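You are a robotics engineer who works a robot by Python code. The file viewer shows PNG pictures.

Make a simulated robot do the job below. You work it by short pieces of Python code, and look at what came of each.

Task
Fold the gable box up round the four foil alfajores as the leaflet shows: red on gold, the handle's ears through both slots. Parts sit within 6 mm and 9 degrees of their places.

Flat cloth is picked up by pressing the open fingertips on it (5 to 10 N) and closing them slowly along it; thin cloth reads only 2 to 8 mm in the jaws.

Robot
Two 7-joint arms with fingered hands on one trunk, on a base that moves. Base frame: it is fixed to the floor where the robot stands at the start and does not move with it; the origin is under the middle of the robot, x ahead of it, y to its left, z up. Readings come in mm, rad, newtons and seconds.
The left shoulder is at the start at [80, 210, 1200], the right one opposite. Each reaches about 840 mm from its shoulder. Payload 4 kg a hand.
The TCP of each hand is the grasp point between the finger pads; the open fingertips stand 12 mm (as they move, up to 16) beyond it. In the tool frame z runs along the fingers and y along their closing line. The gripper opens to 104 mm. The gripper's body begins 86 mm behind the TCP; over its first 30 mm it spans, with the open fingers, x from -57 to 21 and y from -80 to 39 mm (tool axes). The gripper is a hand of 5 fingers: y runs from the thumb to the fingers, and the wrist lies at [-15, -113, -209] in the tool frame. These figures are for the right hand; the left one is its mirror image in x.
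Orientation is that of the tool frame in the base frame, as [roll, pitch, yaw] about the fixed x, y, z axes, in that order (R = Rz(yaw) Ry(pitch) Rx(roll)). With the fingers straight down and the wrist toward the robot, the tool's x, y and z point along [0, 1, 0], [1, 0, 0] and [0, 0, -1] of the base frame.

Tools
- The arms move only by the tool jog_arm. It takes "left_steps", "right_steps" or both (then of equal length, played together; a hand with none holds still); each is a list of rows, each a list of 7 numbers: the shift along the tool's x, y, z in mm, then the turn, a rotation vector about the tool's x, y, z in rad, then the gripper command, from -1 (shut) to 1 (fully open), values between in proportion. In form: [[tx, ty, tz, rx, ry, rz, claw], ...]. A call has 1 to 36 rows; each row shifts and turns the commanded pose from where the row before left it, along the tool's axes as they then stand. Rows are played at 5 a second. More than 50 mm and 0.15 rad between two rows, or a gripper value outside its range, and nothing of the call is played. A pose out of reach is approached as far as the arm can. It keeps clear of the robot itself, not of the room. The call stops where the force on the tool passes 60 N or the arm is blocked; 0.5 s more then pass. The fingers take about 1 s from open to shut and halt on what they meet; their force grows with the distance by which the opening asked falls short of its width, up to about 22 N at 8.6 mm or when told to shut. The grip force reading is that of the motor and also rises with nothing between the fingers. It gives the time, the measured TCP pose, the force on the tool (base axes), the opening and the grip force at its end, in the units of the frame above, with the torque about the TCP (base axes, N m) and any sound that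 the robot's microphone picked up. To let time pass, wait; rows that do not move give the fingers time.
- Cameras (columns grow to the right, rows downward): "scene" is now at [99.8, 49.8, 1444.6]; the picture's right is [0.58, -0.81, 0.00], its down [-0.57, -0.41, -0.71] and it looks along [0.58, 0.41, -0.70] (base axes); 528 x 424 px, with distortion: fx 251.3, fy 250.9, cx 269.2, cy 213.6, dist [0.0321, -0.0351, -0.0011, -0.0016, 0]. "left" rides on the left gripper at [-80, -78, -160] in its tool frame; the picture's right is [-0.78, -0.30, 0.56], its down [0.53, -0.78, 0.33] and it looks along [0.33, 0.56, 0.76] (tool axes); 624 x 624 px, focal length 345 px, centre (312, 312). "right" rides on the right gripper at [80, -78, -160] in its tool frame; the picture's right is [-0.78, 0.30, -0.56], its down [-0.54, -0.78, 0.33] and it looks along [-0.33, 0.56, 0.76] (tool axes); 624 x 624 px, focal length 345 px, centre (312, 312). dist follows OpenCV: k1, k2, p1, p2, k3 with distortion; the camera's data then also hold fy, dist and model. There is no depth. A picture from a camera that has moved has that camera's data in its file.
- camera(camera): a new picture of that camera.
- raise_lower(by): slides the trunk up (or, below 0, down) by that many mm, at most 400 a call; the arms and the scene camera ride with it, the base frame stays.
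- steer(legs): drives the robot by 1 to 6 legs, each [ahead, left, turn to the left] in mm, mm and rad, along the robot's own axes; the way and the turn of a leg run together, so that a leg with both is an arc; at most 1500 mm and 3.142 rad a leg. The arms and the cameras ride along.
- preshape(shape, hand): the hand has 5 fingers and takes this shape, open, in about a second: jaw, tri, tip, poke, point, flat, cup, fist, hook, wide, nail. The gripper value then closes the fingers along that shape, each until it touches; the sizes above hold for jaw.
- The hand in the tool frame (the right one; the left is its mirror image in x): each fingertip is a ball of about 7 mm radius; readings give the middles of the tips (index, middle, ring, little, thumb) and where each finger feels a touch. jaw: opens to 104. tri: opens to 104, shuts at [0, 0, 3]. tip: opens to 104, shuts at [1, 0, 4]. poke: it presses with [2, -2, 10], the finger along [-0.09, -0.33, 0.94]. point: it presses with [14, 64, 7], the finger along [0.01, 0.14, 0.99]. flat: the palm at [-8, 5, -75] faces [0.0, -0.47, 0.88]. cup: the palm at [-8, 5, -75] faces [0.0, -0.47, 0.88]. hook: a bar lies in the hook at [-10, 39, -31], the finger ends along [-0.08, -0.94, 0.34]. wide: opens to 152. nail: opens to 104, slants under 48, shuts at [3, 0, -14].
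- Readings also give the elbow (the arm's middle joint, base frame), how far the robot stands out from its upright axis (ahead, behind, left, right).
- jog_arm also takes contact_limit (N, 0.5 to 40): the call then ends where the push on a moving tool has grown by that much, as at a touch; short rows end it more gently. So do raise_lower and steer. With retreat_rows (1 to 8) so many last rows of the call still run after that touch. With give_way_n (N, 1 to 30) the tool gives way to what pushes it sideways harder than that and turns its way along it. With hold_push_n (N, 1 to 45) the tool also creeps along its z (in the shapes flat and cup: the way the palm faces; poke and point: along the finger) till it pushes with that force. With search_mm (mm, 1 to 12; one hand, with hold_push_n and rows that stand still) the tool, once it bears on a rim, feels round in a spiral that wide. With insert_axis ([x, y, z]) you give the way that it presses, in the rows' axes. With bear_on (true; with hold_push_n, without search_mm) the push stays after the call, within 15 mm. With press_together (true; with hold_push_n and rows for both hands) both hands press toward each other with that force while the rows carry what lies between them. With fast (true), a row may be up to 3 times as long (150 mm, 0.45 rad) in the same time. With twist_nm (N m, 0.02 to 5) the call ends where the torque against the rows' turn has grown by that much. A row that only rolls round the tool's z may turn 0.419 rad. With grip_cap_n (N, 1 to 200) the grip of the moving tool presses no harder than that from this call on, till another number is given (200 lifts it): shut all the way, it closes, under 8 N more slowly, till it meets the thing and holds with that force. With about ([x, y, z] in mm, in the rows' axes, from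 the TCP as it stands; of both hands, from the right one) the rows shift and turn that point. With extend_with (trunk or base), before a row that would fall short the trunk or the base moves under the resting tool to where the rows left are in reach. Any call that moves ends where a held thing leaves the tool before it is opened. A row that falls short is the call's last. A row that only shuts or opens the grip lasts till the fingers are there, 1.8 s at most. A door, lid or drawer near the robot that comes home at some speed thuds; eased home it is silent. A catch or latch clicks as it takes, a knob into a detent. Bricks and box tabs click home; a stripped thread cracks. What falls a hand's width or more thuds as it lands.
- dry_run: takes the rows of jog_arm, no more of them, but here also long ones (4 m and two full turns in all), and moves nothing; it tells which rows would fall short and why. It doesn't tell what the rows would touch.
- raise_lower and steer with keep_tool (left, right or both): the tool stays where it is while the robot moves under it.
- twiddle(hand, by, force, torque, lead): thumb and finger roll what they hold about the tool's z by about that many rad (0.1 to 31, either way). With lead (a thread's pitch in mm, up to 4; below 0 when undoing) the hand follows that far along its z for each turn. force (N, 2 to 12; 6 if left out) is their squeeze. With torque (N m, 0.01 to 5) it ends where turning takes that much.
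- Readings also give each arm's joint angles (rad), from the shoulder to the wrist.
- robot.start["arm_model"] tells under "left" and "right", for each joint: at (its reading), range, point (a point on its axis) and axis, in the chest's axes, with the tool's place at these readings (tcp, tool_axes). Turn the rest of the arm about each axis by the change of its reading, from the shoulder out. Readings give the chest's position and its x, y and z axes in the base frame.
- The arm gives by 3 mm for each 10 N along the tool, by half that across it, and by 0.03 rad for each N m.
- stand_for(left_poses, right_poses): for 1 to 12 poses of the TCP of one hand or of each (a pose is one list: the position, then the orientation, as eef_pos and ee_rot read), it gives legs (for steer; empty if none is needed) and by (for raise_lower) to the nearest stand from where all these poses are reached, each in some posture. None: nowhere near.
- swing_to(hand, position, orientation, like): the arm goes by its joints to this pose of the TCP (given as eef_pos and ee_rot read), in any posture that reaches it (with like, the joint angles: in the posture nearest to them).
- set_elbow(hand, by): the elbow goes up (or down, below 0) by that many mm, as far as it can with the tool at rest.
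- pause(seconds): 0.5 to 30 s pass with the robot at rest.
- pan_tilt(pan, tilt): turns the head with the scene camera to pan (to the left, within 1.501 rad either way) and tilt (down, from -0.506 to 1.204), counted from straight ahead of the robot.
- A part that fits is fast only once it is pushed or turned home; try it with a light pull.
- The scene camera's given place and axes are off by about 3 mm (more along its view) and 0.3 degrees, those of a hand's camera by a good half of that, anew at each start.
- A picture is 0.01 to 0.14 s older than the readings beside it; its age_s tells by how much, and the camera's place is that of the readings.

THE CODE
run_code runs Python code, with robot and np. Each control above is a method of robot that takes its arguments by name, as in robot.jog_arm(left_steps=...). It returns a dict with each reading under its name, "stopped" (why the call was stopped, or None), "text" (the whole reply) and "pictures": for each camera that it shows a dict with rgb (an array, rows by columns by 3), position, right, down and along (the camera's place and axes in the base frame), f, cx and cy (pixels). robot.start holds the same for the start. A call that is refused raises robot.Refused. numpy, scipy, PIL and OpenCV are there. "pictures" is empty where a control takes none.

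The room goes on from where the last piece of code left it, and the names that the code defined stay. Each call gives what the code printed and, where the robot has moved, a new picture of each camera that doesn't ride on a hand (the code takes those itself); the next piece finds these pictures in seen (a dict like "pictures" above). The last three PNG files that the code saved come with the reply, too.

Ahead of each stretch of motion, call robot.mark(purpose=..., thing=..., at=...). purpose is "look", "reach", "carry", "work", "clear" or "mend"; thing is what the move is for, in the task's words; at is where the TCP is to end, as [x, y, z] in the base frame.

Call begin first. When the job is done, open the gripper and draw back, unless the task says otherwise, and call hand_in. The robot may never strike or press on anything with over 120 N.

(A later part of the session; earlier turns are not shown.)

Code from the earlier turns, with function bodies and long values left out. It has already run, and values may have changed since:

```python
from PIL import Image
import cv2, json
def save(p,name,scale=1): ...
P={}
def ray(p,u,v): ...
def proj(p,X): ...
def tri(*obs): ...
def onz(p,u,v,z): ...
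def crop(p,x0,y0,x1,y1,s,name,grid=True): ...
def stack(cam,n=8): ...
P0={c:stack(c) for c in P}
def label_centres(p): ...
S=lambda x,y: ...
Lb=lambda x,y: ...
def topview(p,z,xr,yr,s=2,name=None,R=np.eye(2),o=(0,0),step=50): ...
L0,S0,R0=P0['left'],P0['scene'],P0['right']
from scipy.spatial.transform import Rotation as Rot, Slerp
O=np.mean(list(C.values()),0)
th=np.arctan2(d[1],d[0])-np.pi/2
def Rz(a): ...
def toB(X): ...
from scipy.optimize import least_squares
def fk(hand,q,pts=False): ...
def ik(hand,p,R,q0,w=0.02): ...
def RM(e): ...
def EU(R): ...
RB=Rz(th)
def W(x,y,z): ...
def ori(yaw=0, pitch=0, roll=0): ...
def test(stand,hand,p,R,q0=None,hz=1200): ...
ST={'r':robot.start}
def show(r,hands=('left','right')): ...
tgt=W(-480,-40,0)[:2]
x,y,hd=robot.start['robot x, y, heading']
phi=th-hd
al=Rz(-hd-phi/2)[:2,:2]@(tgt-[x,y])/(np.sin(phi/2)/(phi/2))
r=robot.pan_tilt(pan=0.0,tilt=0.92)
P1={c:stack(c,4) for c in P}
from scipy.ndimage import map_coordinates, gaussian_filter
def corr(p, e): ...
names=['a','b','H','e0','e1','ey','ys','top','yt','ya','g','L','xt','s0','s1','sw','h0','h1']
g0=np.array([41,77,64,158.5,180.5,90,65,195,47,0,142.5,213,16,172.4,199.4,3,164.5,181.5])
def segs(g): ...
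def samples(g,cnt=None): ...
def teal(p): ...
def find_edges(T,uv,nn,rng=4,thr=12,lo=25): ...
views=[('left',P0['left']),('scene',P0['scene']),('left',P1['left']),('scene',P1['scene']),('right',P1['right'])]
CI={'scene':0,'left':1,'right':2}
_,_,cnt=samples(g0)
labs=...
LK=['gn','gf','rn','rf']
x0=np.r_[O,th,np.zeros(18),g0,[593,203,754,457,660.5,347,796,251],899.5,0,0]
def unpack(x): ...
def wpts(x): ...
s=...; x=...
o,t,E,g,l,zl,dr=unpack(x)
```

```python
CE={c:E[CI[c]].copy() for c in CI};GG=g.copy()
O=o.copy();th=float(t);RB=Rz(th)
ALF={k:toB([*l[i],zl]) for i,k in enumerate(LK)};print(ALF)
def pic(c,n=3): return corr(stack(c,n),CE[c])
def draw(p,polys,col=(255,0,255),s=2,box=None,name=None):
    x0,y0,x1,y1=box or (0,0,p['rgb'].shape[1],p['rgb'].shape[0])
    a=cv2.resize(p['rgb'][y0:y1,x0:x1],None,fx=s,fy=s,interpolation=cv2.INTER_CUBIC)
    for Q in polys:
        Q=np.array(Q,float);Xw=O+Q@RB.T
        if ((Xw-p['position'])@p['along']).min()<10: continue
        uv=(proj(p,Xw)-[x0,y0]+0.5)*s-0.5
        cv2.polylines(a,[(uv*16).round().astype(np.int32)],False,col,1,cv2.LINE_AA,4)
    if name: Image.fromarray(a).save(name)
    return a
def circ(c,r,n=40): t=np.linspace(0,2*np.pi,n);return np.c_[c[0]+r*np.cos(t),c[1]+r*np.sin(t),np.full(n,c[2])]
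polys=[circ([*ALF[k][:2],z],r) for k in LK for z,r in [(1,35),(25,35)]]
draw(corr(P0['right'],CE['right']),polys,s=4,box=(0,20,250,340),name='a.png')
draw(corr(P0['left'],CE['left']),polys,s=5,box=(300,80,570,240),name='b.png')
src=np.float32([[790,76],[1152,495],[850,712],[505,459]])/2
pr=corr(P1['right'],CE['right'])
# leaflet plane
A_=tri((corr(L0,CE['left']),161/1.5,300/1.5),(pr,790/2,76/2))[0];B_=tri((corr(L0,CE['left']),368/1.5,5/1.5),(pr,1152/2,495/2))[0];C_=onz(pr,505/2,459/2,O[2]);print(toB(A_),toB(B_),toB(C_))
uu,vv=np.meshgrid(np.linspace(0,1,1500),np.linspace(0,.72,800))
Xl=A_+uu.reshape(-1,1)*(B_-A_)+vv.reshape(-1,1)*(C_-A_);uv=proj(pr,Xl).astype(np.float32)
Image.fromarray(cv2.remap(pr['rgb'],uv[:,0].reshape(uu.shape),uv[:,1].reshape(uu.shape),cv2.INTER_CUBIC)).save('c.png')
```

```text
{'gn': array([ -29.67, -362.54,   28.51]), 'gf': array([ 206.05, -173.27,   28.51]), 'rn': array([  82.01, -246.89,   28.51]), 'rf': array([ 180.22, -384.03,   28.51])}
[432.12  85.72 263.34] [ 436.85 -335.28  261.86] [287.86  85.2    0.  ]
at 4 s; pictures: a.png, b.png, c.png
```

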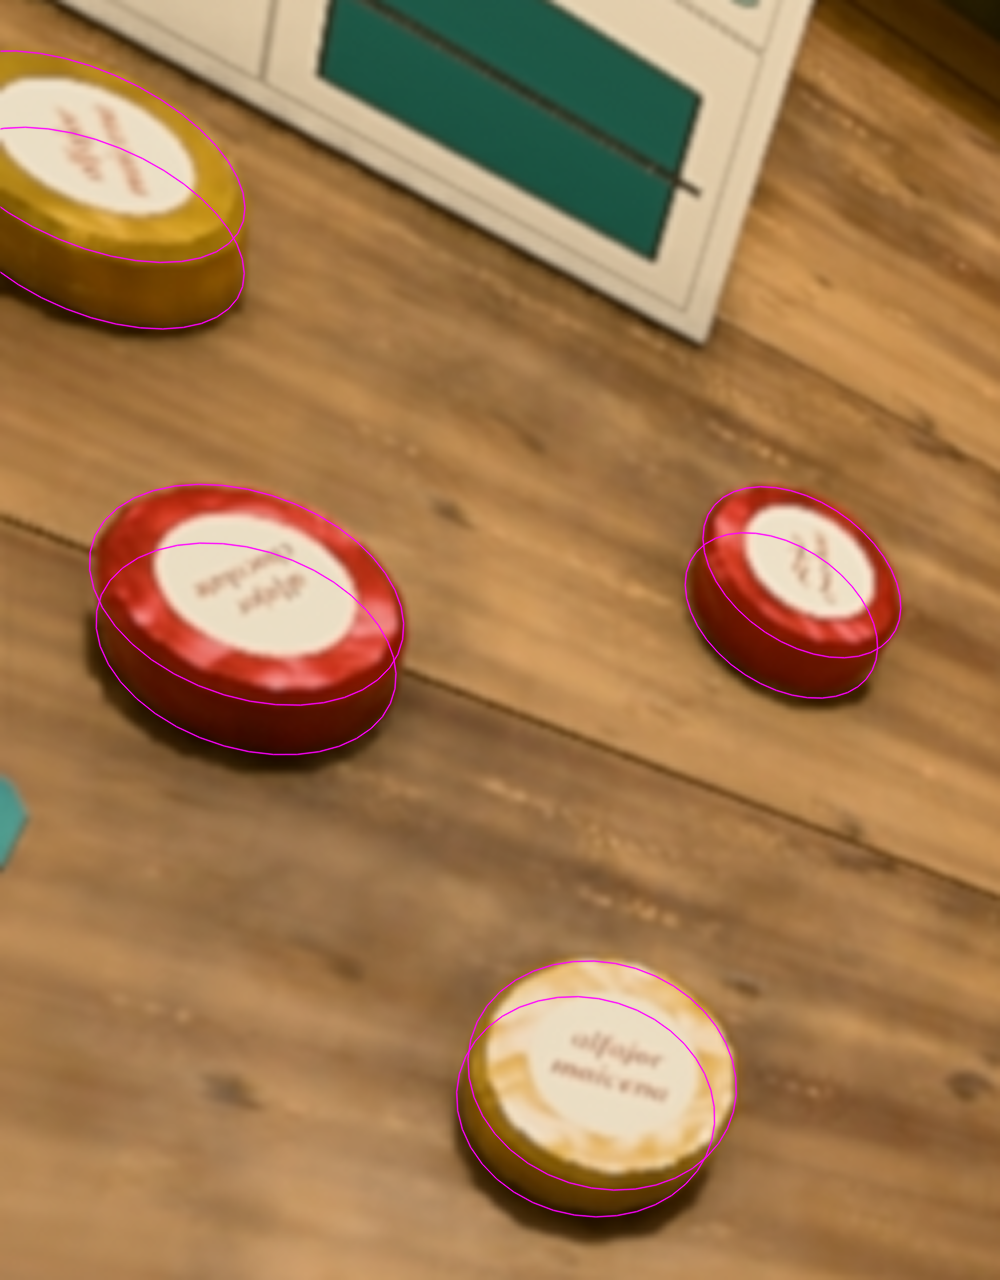

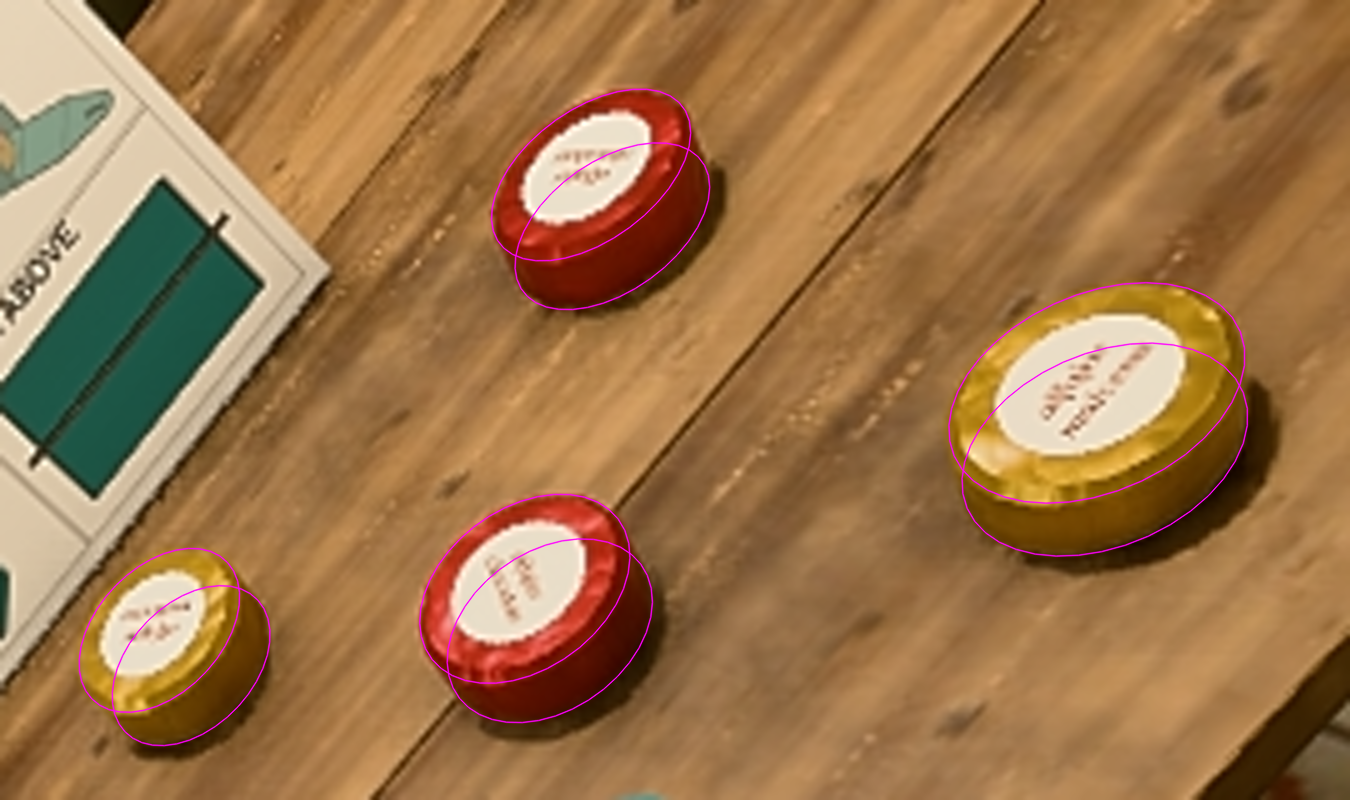

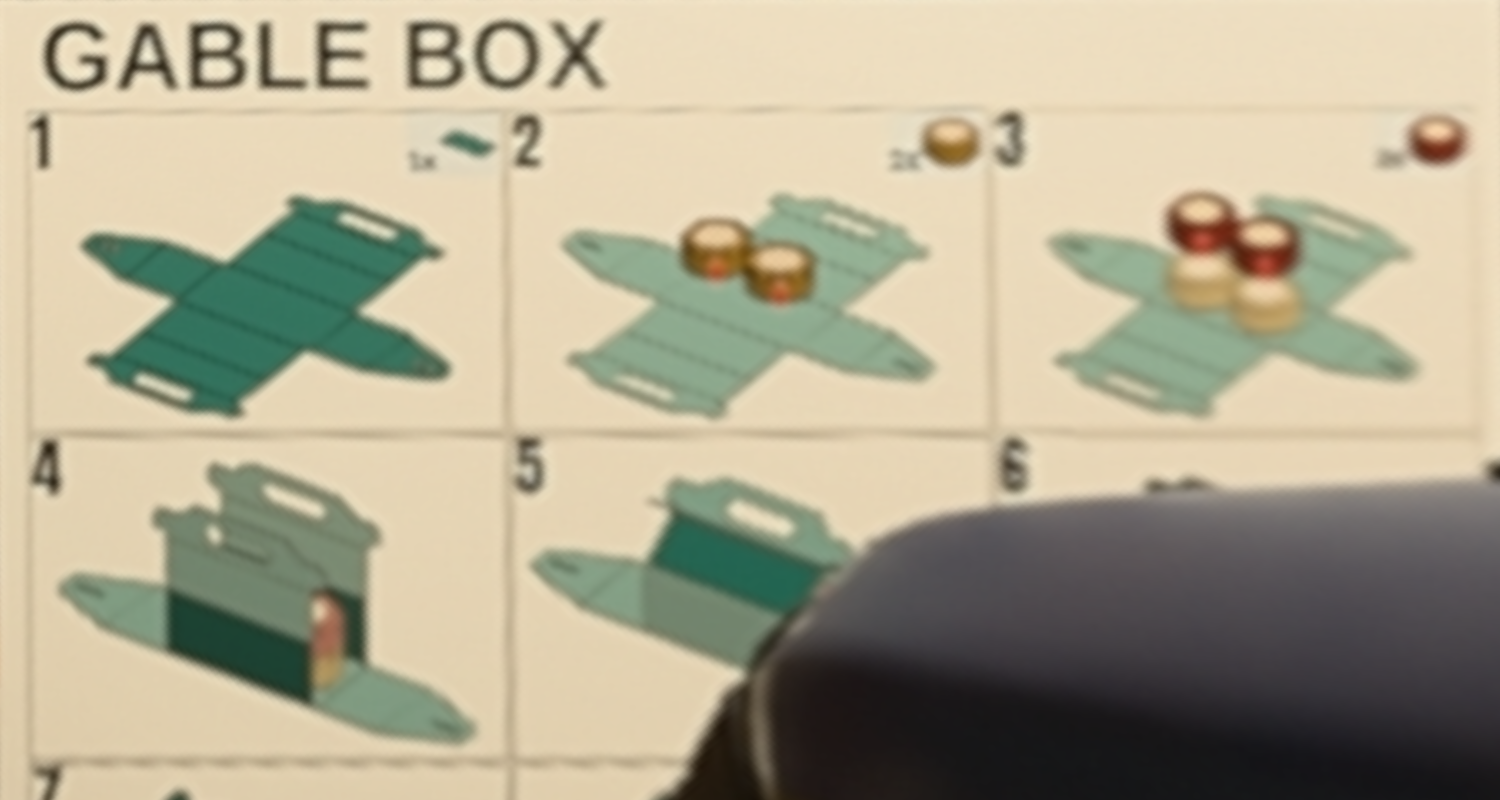

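```python
from scipy.interpolate import PchipInterpolator, CubicSpline
CL={'left':1.0,'right':1.0}
def cur(h): r=ST['r'];return toB(r[h+'_eef_pos']),RM(r[h+'_ee_rot'])
def claw(w): return float(np.clip(2*w/104-1,-1,1))
def path(h,wps,v=40,w=0.13,n=None,start=None,ease=True,lin=False):
    # wps: (pos in box frame, R or None, claw or None); smooth curve through them, eased at both ends
    p0,R0=start if start is not None else cur(h);Ps=[np.array(p0,float)];Rs=[R0];Cs=[CL[h]]
    for q in wps:
        Ps.append(np.array(q[0],float));Rs.append(q[1] if len(q)>1 and q[1] is not None else Rs[-1]);Cs.append(q[2] if len(q)>2 and q[2] is not None else Cs[-1])
    d=[max(np.linalg.norm(Ps[i+1]-Ps[i])/v,Rot.from_matrix(Rs[i].T@Rs[i+1]).magnitude()/w,1e-2) for i in range(len(Ps)-1)]
    s=np.r_[0,np.cumsum(d)];Ps=np.array(Ps)
    f=(lambda t:np.array([np.interp(t,s,Ps[:,k]) for k in range(3)]).T) if lin else PchipInterpolator(s,Ps)
    sl=Slerp(s,Rot.from_matrix(Rs));N=n or max(1,int(np.ceil(s[-1]))+(2 if ease and s[-1]>1.5 else 0))
    while True:
        wt=np.ones(N)
        if ease and N>=5: wt[[0,-1]]=0.35;wt[[1,-2]]=0.75
        t=np.clip(np.cumsum(wt)/wt.sum()*s[-1],0,s[-1]);pp=f(t);RR=sl(t).as_matrix();cc=np.interp(t,s,Cs)
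        dp=np.linalg.norm(np.diff(np.vstack([Ps[0],pp]),axis=0),axis=1).max()
        dr=max(Rot.from_matrix(a.T@b).magnitude() for a,b in zip([R0]+list(RR[:-1]),RR))
        if (dp<49.5 and dr<0.149) or n: break
        N+=1
    return [(pp[i],RR[i],float(cc[i])) for i in range(N)]
def torows(h,seq,start=None):
    p,R=start if start is not None else cur(h);rows=[]
    for q,Q,c in seq:
        rows.append([float(z) for z in np.r_[R.T@RB@(np.array(q)-p),Rot.from_matrix(R.T@Q).as_rotvec(),c]]);p,R=np.array(q),Q
    return rows
def play(left=None,right=None,dry=False,quiet=False,**kw):
    a={};n=max(len(s) for s in (left,right) if s)
    for h,s in (('left',left),('right',right)):
        if s: a[h+'_steps']=torows(h,list(s)+[s[-1]]*(n-len(s)))
    if dry: print(robot.dry_run(**a)['text']);return
    r=robot.jog_arm(**a,**kw)
    for h,s in (('left',left),('right',right)):
        if s: CL[h]=s[-1][2]
    ST['r']=r
    if not quiet:
        show(r,[h for h,s in (('left',left),('right',right)) if s])
        for h,s in (('left',left),('right',right)):
            if s: print('   err',h,(cur(h)[0]-s[-1][0]).round(1),np.degrees(RB.T@Rot.from_matrix(cur(h)[1]@s[-1][1].T).as_rotvec()).round(1))
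    return r
def mark(pu,thing,p): robot.mark(purpose=pu,thing=thing,at=[float(z) for z in W(*p)])
def tips(h):
    p,R=cur(h);return p+np.array(ST['r'][h+'_fingertips'])@(RB.T@R).T
a=ALF['gn']
mark('reach','gold alfajor',[a[0],a[1],20])
r=robot.preshape(shape='tri',hand='right');show(r,['right']);print(r['right_fingertips'])
seq=path('right',[([a[0]+3,a[1]+60,135],ori()),([a[0],a[1],70],ori())])
play(right=seq,dry=True)
r=play(right=seq)
pr=pic('right');draw(pr,[circ([a[0],a[1],z],35) for z in (1,25)],name='a.png')
```

```text
t 5.2 stopped: None
  right B [ -5.4  43.9 253.4] F [ 1.   0.3 -0.1] gap 101.9 gf 0.1 q [-0.04  1.9  -1.48  1.42  1.24 -1.63  1.43]
[[8.0, 58.3, 2.2], [-9.3, 59.2, 4.1], [-24.4, -7.2, -53.1], [-36.5, -9.1, -55.8], [0.1, -59.2, 2.7]]
every row is in reach
right fingertips at the last pose, as now bent (base frame): [[649.0, 227.0, 931.0], [656.0, 211.0, 930.0], [598.0, 174.0, 987.0], [600.0, 163.0, 990.0], [541.0, 181.0, 932.0]]
t 9.0 stopped: None
  right B [ -31.  -362.6   68.3] F [ 0.1 -0.3  0.6] gap 101.9 gf 0.1 q [ 1.42  1.42 -1.7   1.99  0.97 -0.99  0.72]
   err right [-1.4 -0.1 -1.7] [ 0.   0.1 -0. ]
at 9 s; pictures: scene, a.png
```

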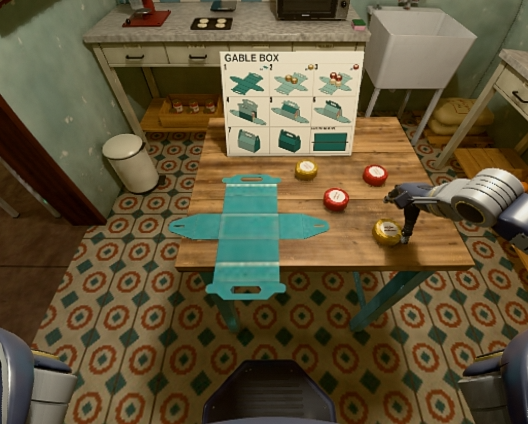

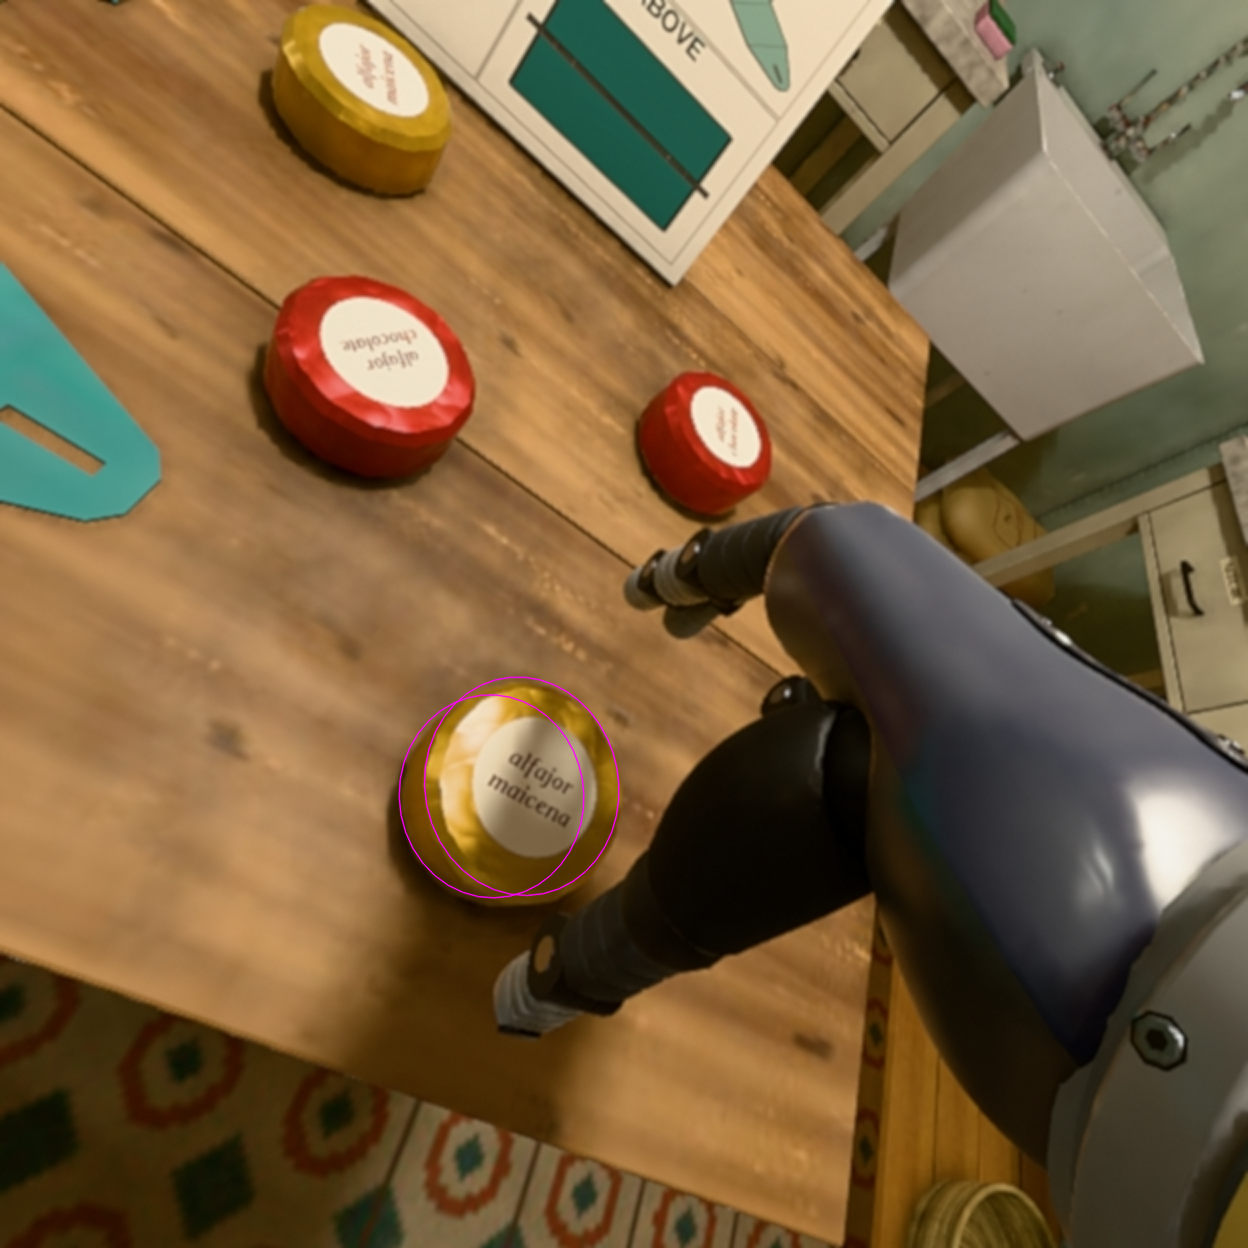

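```python
P2={'right':stack('right',4),'scene':stack('scene',4)}
allv=[('left',P0['left']),('scene',P0['scene']),('left',P1['left']),('scene',P1['scene']),('right',P1['right']),('right',P0['right']),('right',P2['right'])]
def blue(p): return p['rgb'][...,2].astype(float)
def normals(pc,X,N):
    uv=proj(pc,X);Tn=np.cross([0,0,1],N);tv=proj(pc,X+Tn*.5)-uv;nv=proj(pc,X+N*.5)-uv
    nn=np.c_[-tv[:,1],tv[:,0]];nn/=np.linalg.norm(nn,axis=1)[:,None];nn*=np.sign((nn*nv).sum(1))[:,None];return uv,nn
tt=np.linspace(0,2*np.pi,24,endpoint=False);UN=np.c_[np.cos(tt),np.sin(tt),0*tt]
def lpts(x):
    l=x[40:48].reshape(4,2);return np.vstack([np.r_[l[i],x[48]]+x[51]*UN for i in range(4)]),np.tile(UN,(4,1))
def bundle(x,allv,its=3):
  for it in range(its):
    X,N=wpts(x);XL,NL=lpts(x);E=unpack(x)[2];obs=[]
    for c,p in allv:
        pc=corr(p,E[CI[c]]);uv,nn=normals(pc,X,N);e,ok=find_edges(teal(p),uv,nn,5 if it==0 else 2.5);ok&=((X-pc['position'])@pc['along']>50)
        uv,n2=normals(pc,XL,NL);e2,ok2=find_edges(blue(p),uv,n2,5 if (it==0 and c!='scene') else 2,thr=15,lo=80);ok2&=((XL-pc['position'])@pc['along']>50)
        for i in range(4):
            if ok2[24*i:24*i+24].sum()<14: ok2[24*i:24*i+24]=False
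        obs.append((e,nn,ok,e2,n2,ok2))
    def res(x,parts=False):
        o,t,E,g,l,zl,dr=unpack(x);X,N=wpts(x);XL,NL=lpts(x);R=[];nv=len(allv)
        for j,((c,p),(e,nn,ok,e2,n2,ok2)) in enumerate(zip(allv,obs)):
            pc=corr(p,E[CI[c]])
            R.append(((proj(pc,X[ok])-e[ok])*nn[ok]).sum(1)/1.0);R.append(((proj(pc,XL[ok2])-e2[ok2])*n2[ok2]).sum(1)/1.0)
        sg=np.array([[2,2,3,.004,.004,.004],[1,1,1.5,.0025,.0025,.002],[1,1,1.5,.0025,.0025,.002]])
        R.append((E/sg).ravel());R.append((g-GG)/3);R.append(dr/3)
        return R if parts else np.concatenate(R)
    s=least_squares(res,x,loss='soft_l1',x_scale=np.r_[1,1,1,.002,np.tile([1,1,1,.002,.002,.002],3),np.ones(30)]);x=s.x
    print(it,[(len(r),round(float(np.sqrt(np.mean(r**2))),2)) if len(r) else 0 for r in res(x,True)])
  return x,s
xb,s=bundle(np.r_[x,22.0],allv)
o,t,E,g,l,zl,dr=unpack(xb)
np.set_printoptions(precision=4)
print(o,np.degrees(t),E,dict(zip(names,g.round(1).tolist())),l,zl,dr,xb[51],sep='\n')
print('sd',np.sqrt(np.diag(np.linalg.inv(s.jac.T@s.jac)))[:4])
np.set_printoptions(precision=2)
```

```text
0 [(232, 0.16), (96, 0.35), (283, 0.16), (91, 0.3), (114, 0.19), 0, (313, 0.19), (96, 0.15), (227, 0.37), (41, 0.52), 0, (82, 0.61), (15, 0.37), (87, 0.37), (18, 1.78), (18, 0.08), (2, 0.11)]
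1 [(233, 0.18), (96, 0.37), (293, 0.16), (89, 0.34), (114, 0.18), 0, (313, 0.19), (96, 0.17), (228, 0.3), (42, 0.47), 0, (66, 0.4), (17, 0.38), (88, 0.36), (18, 1.76), (18, 0.08), (2, 0.13)]
2 [(233, 0.17), (96, 0.37), (293, 0.16), (89, 0.34), (114, 0.18), 0, (313, 0.2), (96, 0.16), (226, 0.31), (42, 0.46), 0, (66, 0.4), (17, 0.4), (88, 0.36), (18, 1.78), (18, 0.08), (2, 0.13)]
[508.6802 551.312  863.6804]
18.86909430396017
[[ 0.3658  0.5497 -1.8407 -0.0065  0.0068  0.0037]
 [ 1.2301 -1.0868 -0.7376  0.0031  0.0016  0.0026]
 [ 2.1748 -4.7142  3.3132 -0.0033  0.0013 -0.0062]]
{'a': 42.2, 'b': 78.5, 'H': 64.0, 'e0': 158.6, 'e1': 185.1, 'ey': 91.3, 'ys': 66.1, 'top': 200.2, 'yt': 48.2, 'ya': 0.0, 'g': 145.8, 'L': 218.2, 'xt': 16.2, 's0': 172.4, 's1': 199.4, 'sw': 3.0, 'h0': 169.4, 'h1': 186.4}
[[599.7276 197.3446]
 [760.7063 454.2178]
 [667.7072 344.2393]
 [805.5311 246.0129]]
891.652208291065
[0.5118 0.1914]
22.62883362764651
sd [0.7196 0.8976 1.5404 0.0008]
at 9 s; pictures: none, as the robot has not moved
```

```python
def ball(p,c,r=7):
    d=W(*c)-p['position'];d/=np.linalg.norm(d);u=np.cross(d,[0,0,1]);u/=np.linalg.norm(u);v=np.cross(d,u);t=np.linspace(0,2*np.pi,30)
    return np.array(c)+(r*np.outer(np.cos(t),u)+r*np.outer(np.sin(t),v))@RB
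ims=[]
for e in (np.zeros(6),CE['right'],E[2]):
    p=corr(P2['right'],e);T=tips('right')
    ims.append(np.vstack([draw(p,[ball(p,c) for c in T],s=5,box=(295,255,385,335)),draw(p,[ball(p,c) for c in T],s=5,box=(225,450,315,530))]))
Image.fromarray(np.hstack(ims)).save('a.png')
pp,R=cur('right');print('cam in tool',R.T@(P2['right']['position']-W(*pp)),R.T@P2['right']['along'],R.T@P2['right']['right'])
for rr,p in ((robot.start,P0['right']),(robot.start,P0['left'])):
    h='right' if p is P0['right'] else 'left';R=RM(rr[h+'_ee_rot']);print(R.T@(p['position']-rr[h+'_eef_pos']),np.round(R.T@p['along']*1000),np.round(R.T@p['right']*1000))
```

```text
cam in tool [  78.41  -78.99 -162.3 ] [-0.33  0.56  0.76] [-0.78  0.3  -0.56]
[  79.66  -76.34 -160.45] [-333.  558.  760.] [-776.  295. -557.]
[ -80.03  -77.31 -161.44] [334. 556. 761.] [-776. -296.  557.]
at 9 s; pictures: a.png
```

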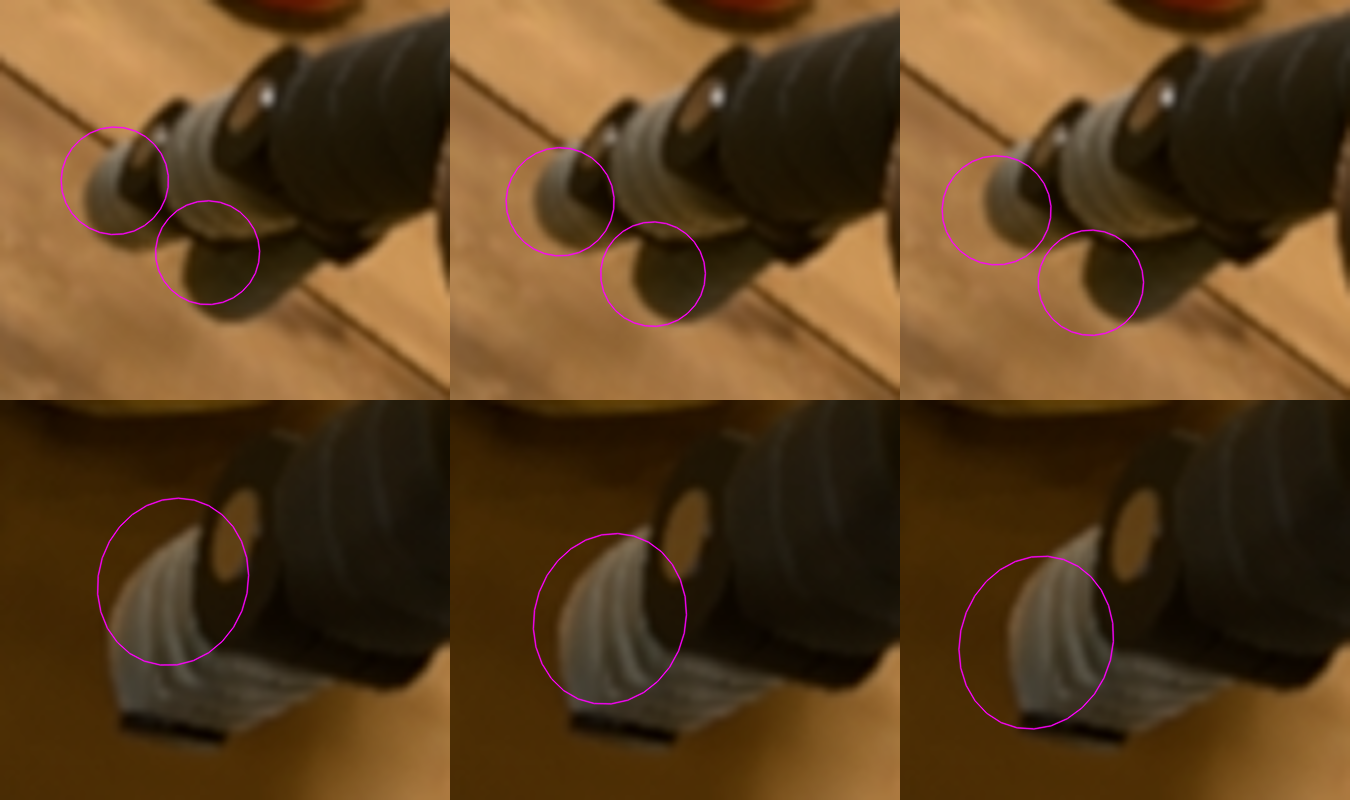

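```python
r=robot.camera(camera='right');print(r.keys());print(r['text'])
print(ST['r']['text'])
def camtcp(p,h):
    # TCP pose implied by a hand camera's data
    s=1 if h=='right' else -1
    z=-np.array([80*s,-78,-160.])
    al=np.array([-0.3335*s,0.557,0.7605]);ri=np.array([-0.776,0.2955*s,-0.557*s]);dn=np.cross(al,ri)
    A=np.c_[p['right'],p['down'],p['along']];u,_,vt=np.linalg.svd(A@np.c_[ri,dn,al].T);R=u@vt
    return toB(p['position']+R@z),R
print(camtcp(r['pictures']['right'],'right')[0],cur('right')[0])
print(camtcp(P1['right'],'right')[0],camtcp(P0['right'],'right')[0],toB(robot.start['right_eef_pos']))
print(robot.dry_run(right_steps=[[0,0,0,0,0,0,1]])['text'])
```

```text
dict_keys(['stopped', 'text', 'taken', 'pictures'])
taken
clock: 9.0
left_eef_pos: [227.5, 881.9, 1175.0]
left_ee_rot: [-3.138, 0.003, 1.905]
left_force: [0.1, -0.5, -0.2]
left_torque: [0.03, -0.01, 0.02]
left_finger_gap: 103.5
left_finger_force: 0.0
left_shape: jaw
left_fingertips: [[-5.6, 58.0, 3.2], [10.6, 59.1, 4.6], [27.1, 59.7, 0.1], [43.4, 56.9, -18.4], [0.0, -58.9, 2.9]]
left_joint angles: [1.539, 1.358, -0.497, 1.775, 1.459, -2.011, 0.038]
left_elbow: [-27.3, 842.0, 1120.9]
right_eef_pos: [596.0, 199.7, 933.1]
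right_ee_rot: [-3.139, 0.0, 1.902]
right_force: [0.2, -0.3, 0.6]
right_torque: [-0.01, -0.01, -0.01]
right_finger_gap: 101.9
right_finger_force: 0.1
right_shape: tri
right_fingertips: [[8.0, 58.3, 2.2], [-9.3, 59.2, 4.1], [-24.6, -8.1, -56.1], [-36.5, -8.6, -61.2], [0.0, -59.2, 1.6]]
right_joint angles: [1.424, 1.422, -1.705, 1.99, 0.972, -0.988, 0.719]
right_elbow: [324.9, -102.9, 1160.5]
right joints allow a turn about the tool's z of: [2.269, -3.491]
trunk travel left (down, up): [-575.0, 265.0]
robot x, y, heading: [61.9, 342.5, 0.331]
stands out: [534.0, 270.0, 558.0, 575.0]
chest position: [62.6, 345.1, 1200.0]
chest axes: [[0.9451, 0.3269, -0.0015], [-0.3269, 0.9451, -0.0002], [0.0014, 0.0007, 1.0]]
head pan, tilt: [0.0, 0.922]
[ -31.95 -364.24   70.71] [ -31.04 -362.6    68.34]
[ -5.33  43.76 253.5 ] [-168.68 -425.32  254.32] [-170.38 -424.52  253.84]
every row is in reach
right fingertips at the last pose, as now bent (base frame): [[649.0, 227.0, 931.0], [656.0, 211.0, 930.0], [597.0, 175.0, 990.0], [600.0, 163.0, 995.0], [540.0, 181.0, 932.0]]
at 9 s; pictures: scene
```

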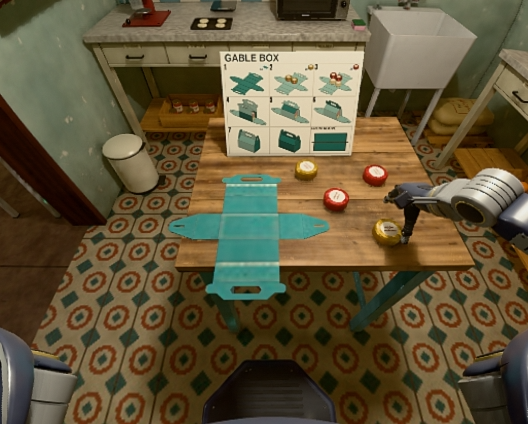

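```python
def fit_label(p,c0,fixz=True,rl=22.6):
    c=np.array(c0,float);t=np.linspace(0,2*np.pi,48,endpoint=False);U=np.c_[np.cos(t),np.sin(t),0*t]
    for rng in (9,4,2):
        X=W(*c)+rl*U;uv,nn=normals(p,X,U);e,ok=find_edges(blue(p),uv,nn,rng,thr=10,lo=60)
        f=lambda v:((proj(p,W(v[0],v[1],c[2] if fixz else v[2])+rl*U[ok])-e[ok])*nn[ok]).sum(1)
        s=least_squares(f,c[:2] if fixz else c,loss='cauchy',f_scale=0.5);c[:len(s.x)]=s.x
    return c,int(ok.sum()),round(float(np.median(abs(s.fun))),2)
RAW=[]
def look(h,n=3):
    p=stack(h,n);RAW.append((h,p));return corr(p,CE[h]),(camtcp(p,h)[0] if h!='scene' else None)
pr,tc=look('right');c,n,e=fit_label(pr,ALF['gn']);print(c,n,e,fit_label(pr,ALF['gn'],False),tc)
rel=c-tc;print('label rel. to TCP',rel)
p0=cur('right')[0];g_=p0+[rel[0],rel[1],0];g_[2]=p0[2]-(tc[2]-20)
mark('reach','gold alfajor',g_)
play(right=path('right',[(g_,ori(),0.8)],v=20))
r=play(right=[(cur('right')[0],cur('right')[1],-1.0)],grip_cap_n=8);print(r['text'])
pr,tc=look('right');print(fit_label(pr,c),fit_label(pr,c,False),tc);print(tips('right'))
save(pr,'a.png',1.5)
```

```text
[ -30.85 -364.17   28.51] 45 0.28 (array([ -30.02, -365.33,   25.89]), 45, 0.07) [ -31.95 -364.24   70.71]
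label rel. to TCP [  1.09   0.08 -42.2 ]
t 10.4 stopped: None
  right B [ -27.8 -361.7   19. ] F [-0.4  0.4  0.6] gap 94.9 gf 0.1 q [ 1.43  1.3  -1.82  1.93  0.81 -0.91  0.74]
   err right [2.2 0.8 1.4] [ 0.1 -0.3  0. ]
t 12.3 stopped: None
  right B [ -27.8 -361.9   19.1] F [ 0.7 -0.5  0.8] gap 64.8 gf 7.7 q [ 1.43  1.3  -1.82  1.93  0.8  -0.91  0.74]
  right_touch [[7.9, 32.0, 3.9], [-7.8, 32.0, 4.0], None, None, [0.9, -35.6, 2.8]]
   err right [-0.1 -0.2  0.1] [0. 0. 0.]
clock: 12.3
left_eef_pos: [225.8, 883.0, 1175.1]
left_ee_rot: [-3.138, 0.002, 1.903]
left_force: [0.4, 0.2, -0.4]
left_mean force: [0.14, -0.09, -0.01]
left_torque: [-0.02, -0.01, 0.01]
left_finger_gap: 103.5
left_finger_force: 0.1
left_shape: jaw
left_fingertips: [[-5.6, 58.0, 3.2], [10.6, 59.1, 4.6], [27.1, 59.7, 0.1], [43.4, 56.9, -18.4], [0.0, -58.9, 2.9]]
left_joint angles: [1.539, 1.358, -0.499, 1.775, 1.457, -2.011, 0.037]
left_elbow: [-27.4, 840.7, 1122.4]
right_eef_pos: [598.8, 201.4, 883.9]
right_ee_rot: [3.137, -0.001, 1.903]
right_force: [0.8, -0.3, 0.8]
right_mean force: [-0.14, -0.09, 0.07]
right_torque: [-0.02, 0.0, -0.03]
right_finger_gap: 64.8
right_finger_force: 7.7
right_shape: tri
right_fingertips: [[9.3, 37.2, 4.1], [-8.7, 37.4, 4.2], [-25.6, -6.8, -61.1], [-35.7, -6.7, -66.2], [-0.2, -42.2, 2.9]]
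right_touch: [[7.9, 32.0, 3.9], [-7.8, 32.0, 4.0], -, -, [0.9, -35.6, 2.8]]
right_joint angles: [1.428, 1.302, -1.824, 1.932, 0.805, -0.909, 0.735]
right_elbow: [319.4, -94.4, 1125.3]
right joints allow a turn about the tool's z of: [2.269, -3.316]
trunk travel left (down, up): [-575.0, 265.0]
robot x, y, heading: [61.9, 342.5, 0.331]
stands out: [530.0, 270.0, 558.0, 571.0]
chest position: [62.7, 345.1, 1200.4]
chest axes: [[0.9451, 0.3269, -0.0016], [-0.3269, 0.9451, -0.0002], [0.0015, 0.0007, 1.0]]
head pan, tilt: [0.0, 0.922]
(array([ -29.14, -362.56,   28.51]), 20, 0.31) (array([ -26.34, -364.41,   23.63]), 21, 0.14) [ -28.02 -362.83   19.31]
[[   9.37 -352.57   15.23]
 [   9.59 -370.57   15.11]
 [ -34.9  -387.57   80.19]
 [ -34.82 -397.67   85.28]
 [ -70.02 -362.13   16.05]]
at 12 s; pictures: scene, a.png
```

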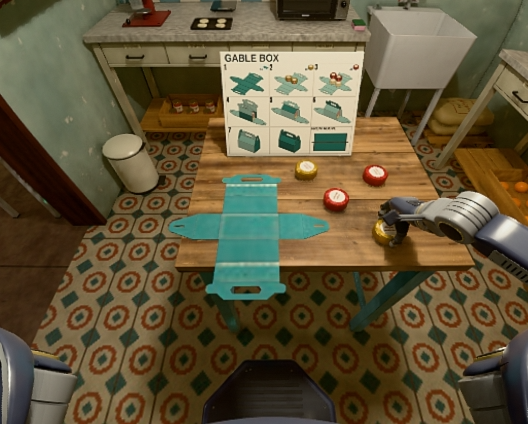

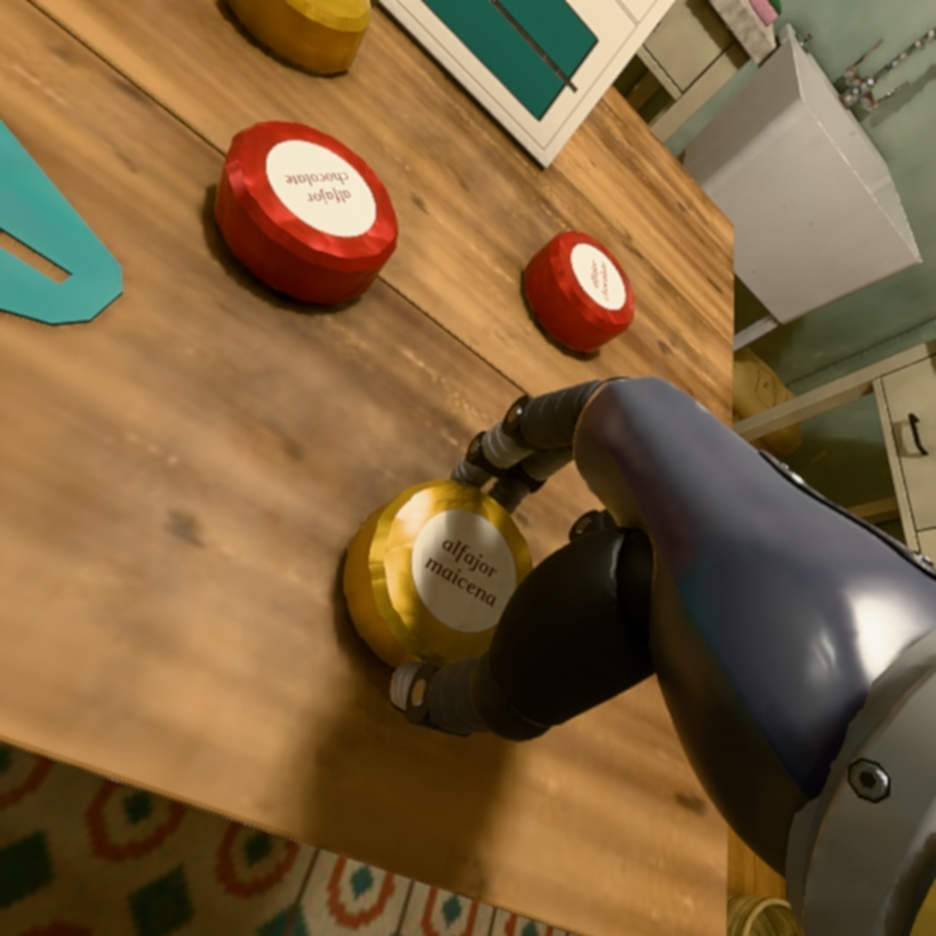

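```python
CMD={'right':(np.array([-28.0,-362.2,19.1]),ori()),'left':cur('left')}
meas=cur
def meas(h): r=ST['r'];return toB(r[h+'_eef_pos']),RM(r[h+'_ee_rot'])
def cur(h): return CMD[h][0].copy(),CMD[h][1].copy()
def play(left=None,right=None,dry=False,quiet=False,**kw):
    a={};n=max(len(s) for s in (left,right) if s)
    for h,s in (('left',left),('right',right)):
        if s: a[h+'_steps']=torows(h,list(s)+[s[-1]]*(n-len(s)))
    if dry: print(robot.dry_run(**a)['text']);return
    r=robot.jog_arm(**a,**kw);ST['r']=r
    if not quiet: show(r,[h for h,s in (('left',left),('right',right)) if s])
    for h,s in (('left',left),('right',right)):
        if s:
            CL[h]=s[-1][2];pm,Rm=meas(h);e=pm-s[-1][0];er=Rot.from_matrix(Rm@s[-1][1].T).as_rotvec()
            if r['stopped'] or 'hold_push_n' in kw or np.linalg.norm(e)>5 or np.linalg.norm(er)>0.03: CMD[h]=(pm,Rm)
            else: CMD[h]=(np.array(s[-1][0],float)+0.25*e,Rot.from_rotvec(0.25*er).as_matrix()@s[-1][1])
            if not quiet: print('   err',h,e.round(1),np.degrees(RB.T@er).round(1))
    return r
def stay(h,c=None,n=1): p,R=cur(h);return [(p,R,CL[h] if c is None else c)]*n
def tips(h):
    p,R=meas(h);return p+np.array(ST['r'][h+'_fingertips'])@(RB.T@R).T
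def outline():
    a,b,H,e0,e1,ey,ys,top,yt,ya,gg,L,xt,s0,s1,sw,h0,h1=GG
    return [np.array([[*p,0],[*q,0]]) for p,q,n in segs(GG)]+[np.array([[a,b,0],[a,-b,0],[-a,-b,0],[-a,b,0],[a,b,0]])]
def fit_blank(p,fixz=True,mask=None):
    Pp,N,_=samples(GG);v=np.zeros(4)
    if mask is not None: k=mask(Pp);Pp,N=Pp[k],N[k]
    def XW(v): return O+(np.c_[Pp,np.zeros(len(Pp))]@Rz(v[2]).T+[v[0],v[1],0 if fixz else v[3]])@RB.T
    for rng in (9,4,2):
        X=XW(v);uv,nn=normals(p,X,np.c_[N,0*N[:,0]]@RB.T);e,ok=find_edges(teal(p),uv,nn,rng,thr=14);ok&=((X-p['position'])@p['along']>50)
        s=least_squares(lambda v:np.r_[((proj(p,XW(v)[ok])-e[ok])*nn[ok]).sum(1),v[3]*1e-3],v,loss='cauchy',f_scale=0.5,x_scale=[1,1,.005,1]);v=s.x
    return np.r_[v[:2],np.degrees(v[2]),v[3]],int(ok.sum()),round(float(np.median(abs(s.fun))),2)
p0=cur('right')[0]
mark('carry','gold alfajor',[1.3,38,21])
r=play(right=path('right',[(p0+[0,8,35],),([-12,-170,85],),([1.3,22,55],),([1.3,38,32],)],v=42))
pr,tc=look('right');print(tc,fit_blank(pr),fit_blank(pr,False));print(fit_label(pr,tc+[-1.3,0,9]),fit_label(pr,tc+[-1.3,0,9],False),r['right_touch'])
draw(pr,outline(),name='a.png')
```

```text
t 15.4 stopped: None
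  right B [-0.3 39.7 30.2] F [-0.3  0.1 -0.6] gap 64.4 gf 7.9 q [-0.02  1.3  -1.61  1.47  0.65 -1.48  1.56]
  right_touch [[6.9, 31.2, 4.1], [-7.9, 30.2, 3.0], None, None, [0.8, -35.8, 3.3]]
   err right [-1.6  1.7 -1.8] [-0.1 -0.3  0. ]
[-1.12 39.15 31.03] (array([-0.62,  0.7 ,  0.3 ,  0.  ]), 152, 0.24) (array([-0.4 ,  0.56,  0.26, -0.55]), 153, 0.2)
(array([-3.13, 40.23, 40.03]), 10, 0.13) (array([ 7.34, 30.78, 23.78]), 13, 0.25) [[6.9, 31.2, 4.1], [-7.9, 30.2, 3.0], None, None, [0.8, -35.8, 3.3]]
at 15 s; pictures: scene, a.png
```

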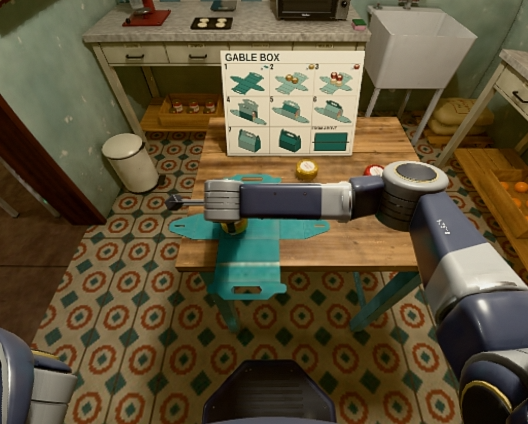

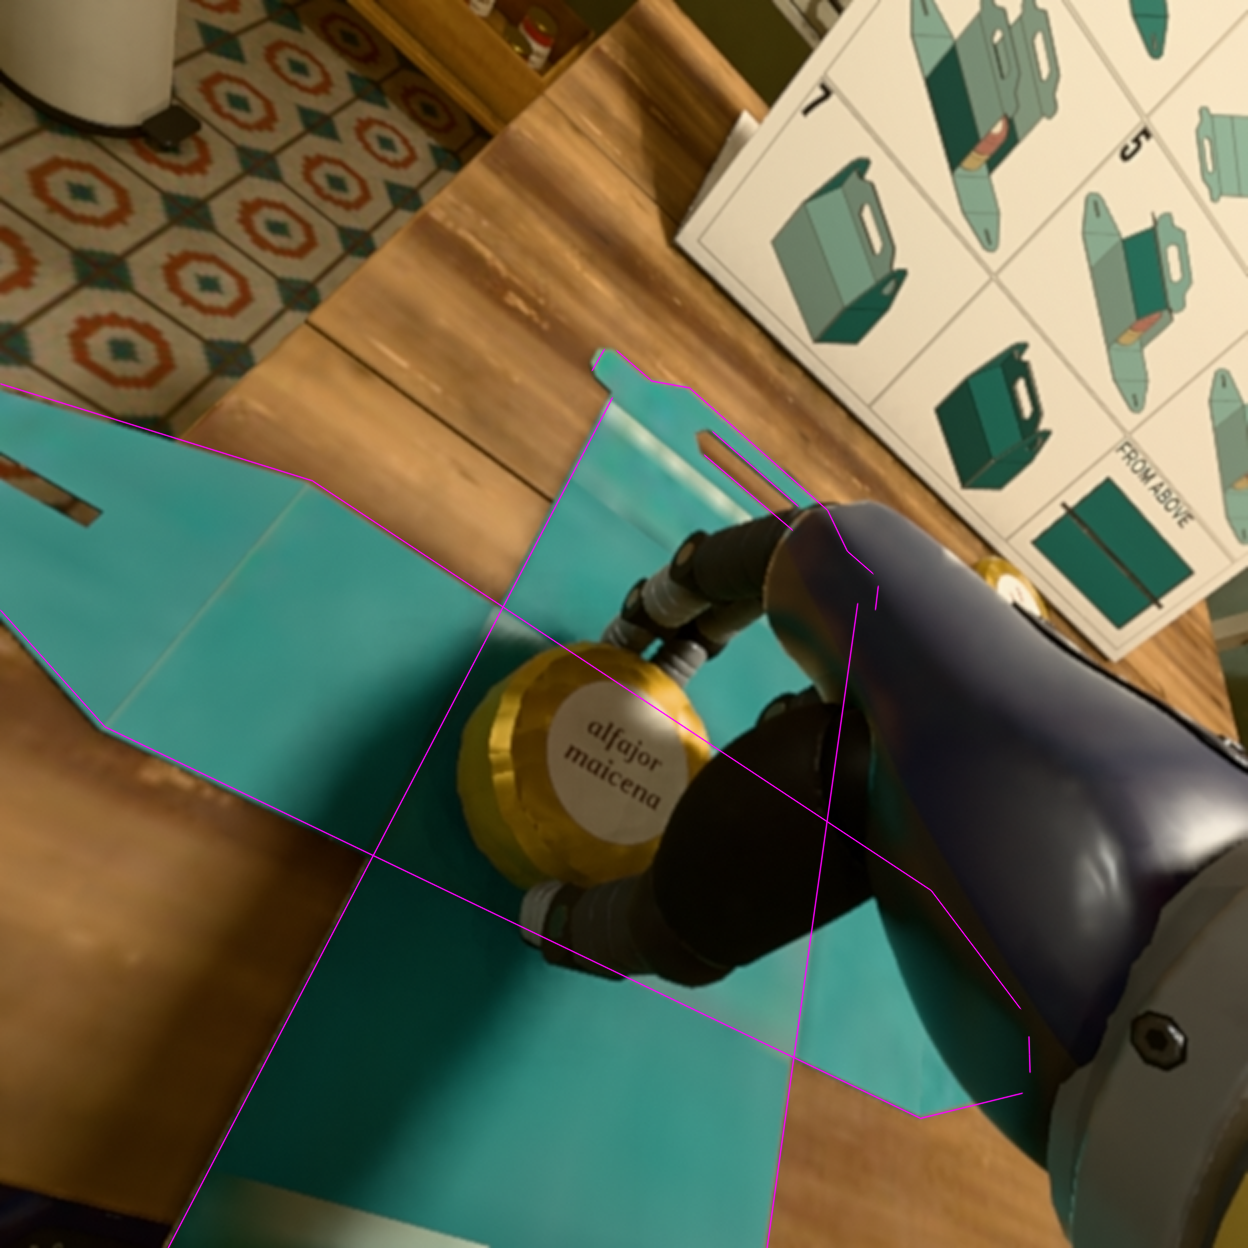

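```python
p0=cur('right')[0];print(p0)
t1=p0+[2.2,-0.6,-7]
mark('carry','gold alfajor',t1+[0,0,-4])
r=play(right=[(t1,ori(),-1.),(t1+[0,0,-2.5],ori(),-1.),(t1+[0,0,-4],ori(),-1.),(t1+[0,0,-5.5],ori(),-1.)],contact_limit=1.5)
print(r['text'][:200])
pr,tc=look('right');print(tc,fit_blank(pr))
```

```text
[ 0.89 38.43 31.56]
t 17.1 stopped: stopped in row 4 (right hand): the force on the tool changed by as much as was asked; the commanded pose now lies on the row's line, as far along as the tool got
  right B [ 2.9 37.8 20.6] F [-0.4 -0.7  0.1] gap 64.4 gf 7.2 q [-0.01  1.28 -1.62  1.45  0.63 -1.45  1.55]
  right_touch [[7.9, 31.2, 4.5], [-7.8, 31.0, 3.7], None, None, [1.0, -36.4, 3.0]]
   err right [-0.2  0.   1.6] [-0.1 -0.3  0. ]
clock: 17.1
left_eef_pos: [226.1, 883.7, 1175.2]
left_ee_rot: [-3.138, 0.003, 1.903]
left_force: [0.6, 0.7, 0.5]
left_torque: [0.01, 0.01, -0.02]
left_finger_gap: 103.5
left_finger_force: 0.0
left_sha
[ 2.49 36.92 21.82] (array([-0.9 , -0.64,  0.17,  0.  ]), 147, 0.22)
at 17 s; pictures: scene
```

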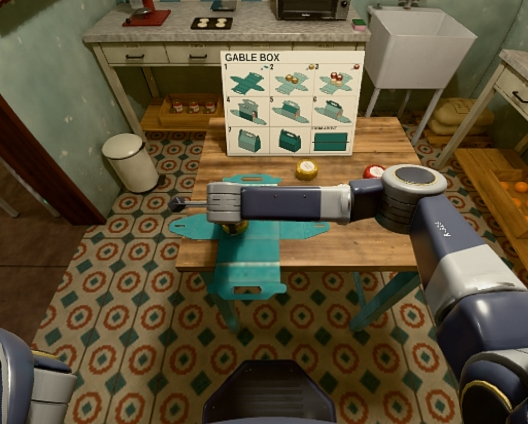

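```python
a=ALF['gf'];p0=cur('right')[0]
mark('reach','gold alfajor',[a[0]+1,a[1],20])
seq=stay('right',0.72)+stay('right',0.72)+path('right',[(p0+[0,0,32],None,0.72),([110,-70,85],),([a[0]-1,a[1]+3,68],),([a[0],a[1],52],)],v=42)
seq=[(p,R,0.72) for p,R,c in seq]
r=play(right=stay('right',0.72));r=play(right=seq[2:])
pr,tc=look('right');c,n,e=fit_label(pr,a);print(c,n,e,fit_label(pr,a,False),tc,'rel',c-tc)
save(pr,'a.png',1.5)
ps,_=look('scene');print(fit_blank(ps));draw(ps,outline()+[circ([0,38,30],22.6),circ([0,38,26],35)],s=8,box=(160,170,340,300),name='b.png')
```

```text
t 18.6 stopped: None
  right B [ 3.  37.8 20.7] F [-0.2  0.8  0.2] gap 90.3 gf 0.0 q [-0.01  1.28 -1.62  1.45  0.63 -1.45  1.55]
   err right [ 0.1 -0.   0.1] [0. 0. 0.]
t 21.2 stopped: None
  right B [ 205.9 -174.4   51.9] F [-0.5 -0.2  0.9] gap 90.3 gf 0.1 q [ 0.36  1.36 -1.48  1.    0.91 -1.03  0.77]
   err right [-0.1 -1.1 -0.1] [ 0.1  0.  -0. ]
[ 206.73 -174.16   28.51] 48 0.87 (array([ 208.19, -176.27,   23.65]), 48, 0.05) [ 205.47 -176.11   53.22] rel [  1.26   1.95 -24.71]
(array([0.21, 0.22, 0.06, 0.  ]), 319, 0.11)
at 21 s; pictures: scene, a.png, b.png
```

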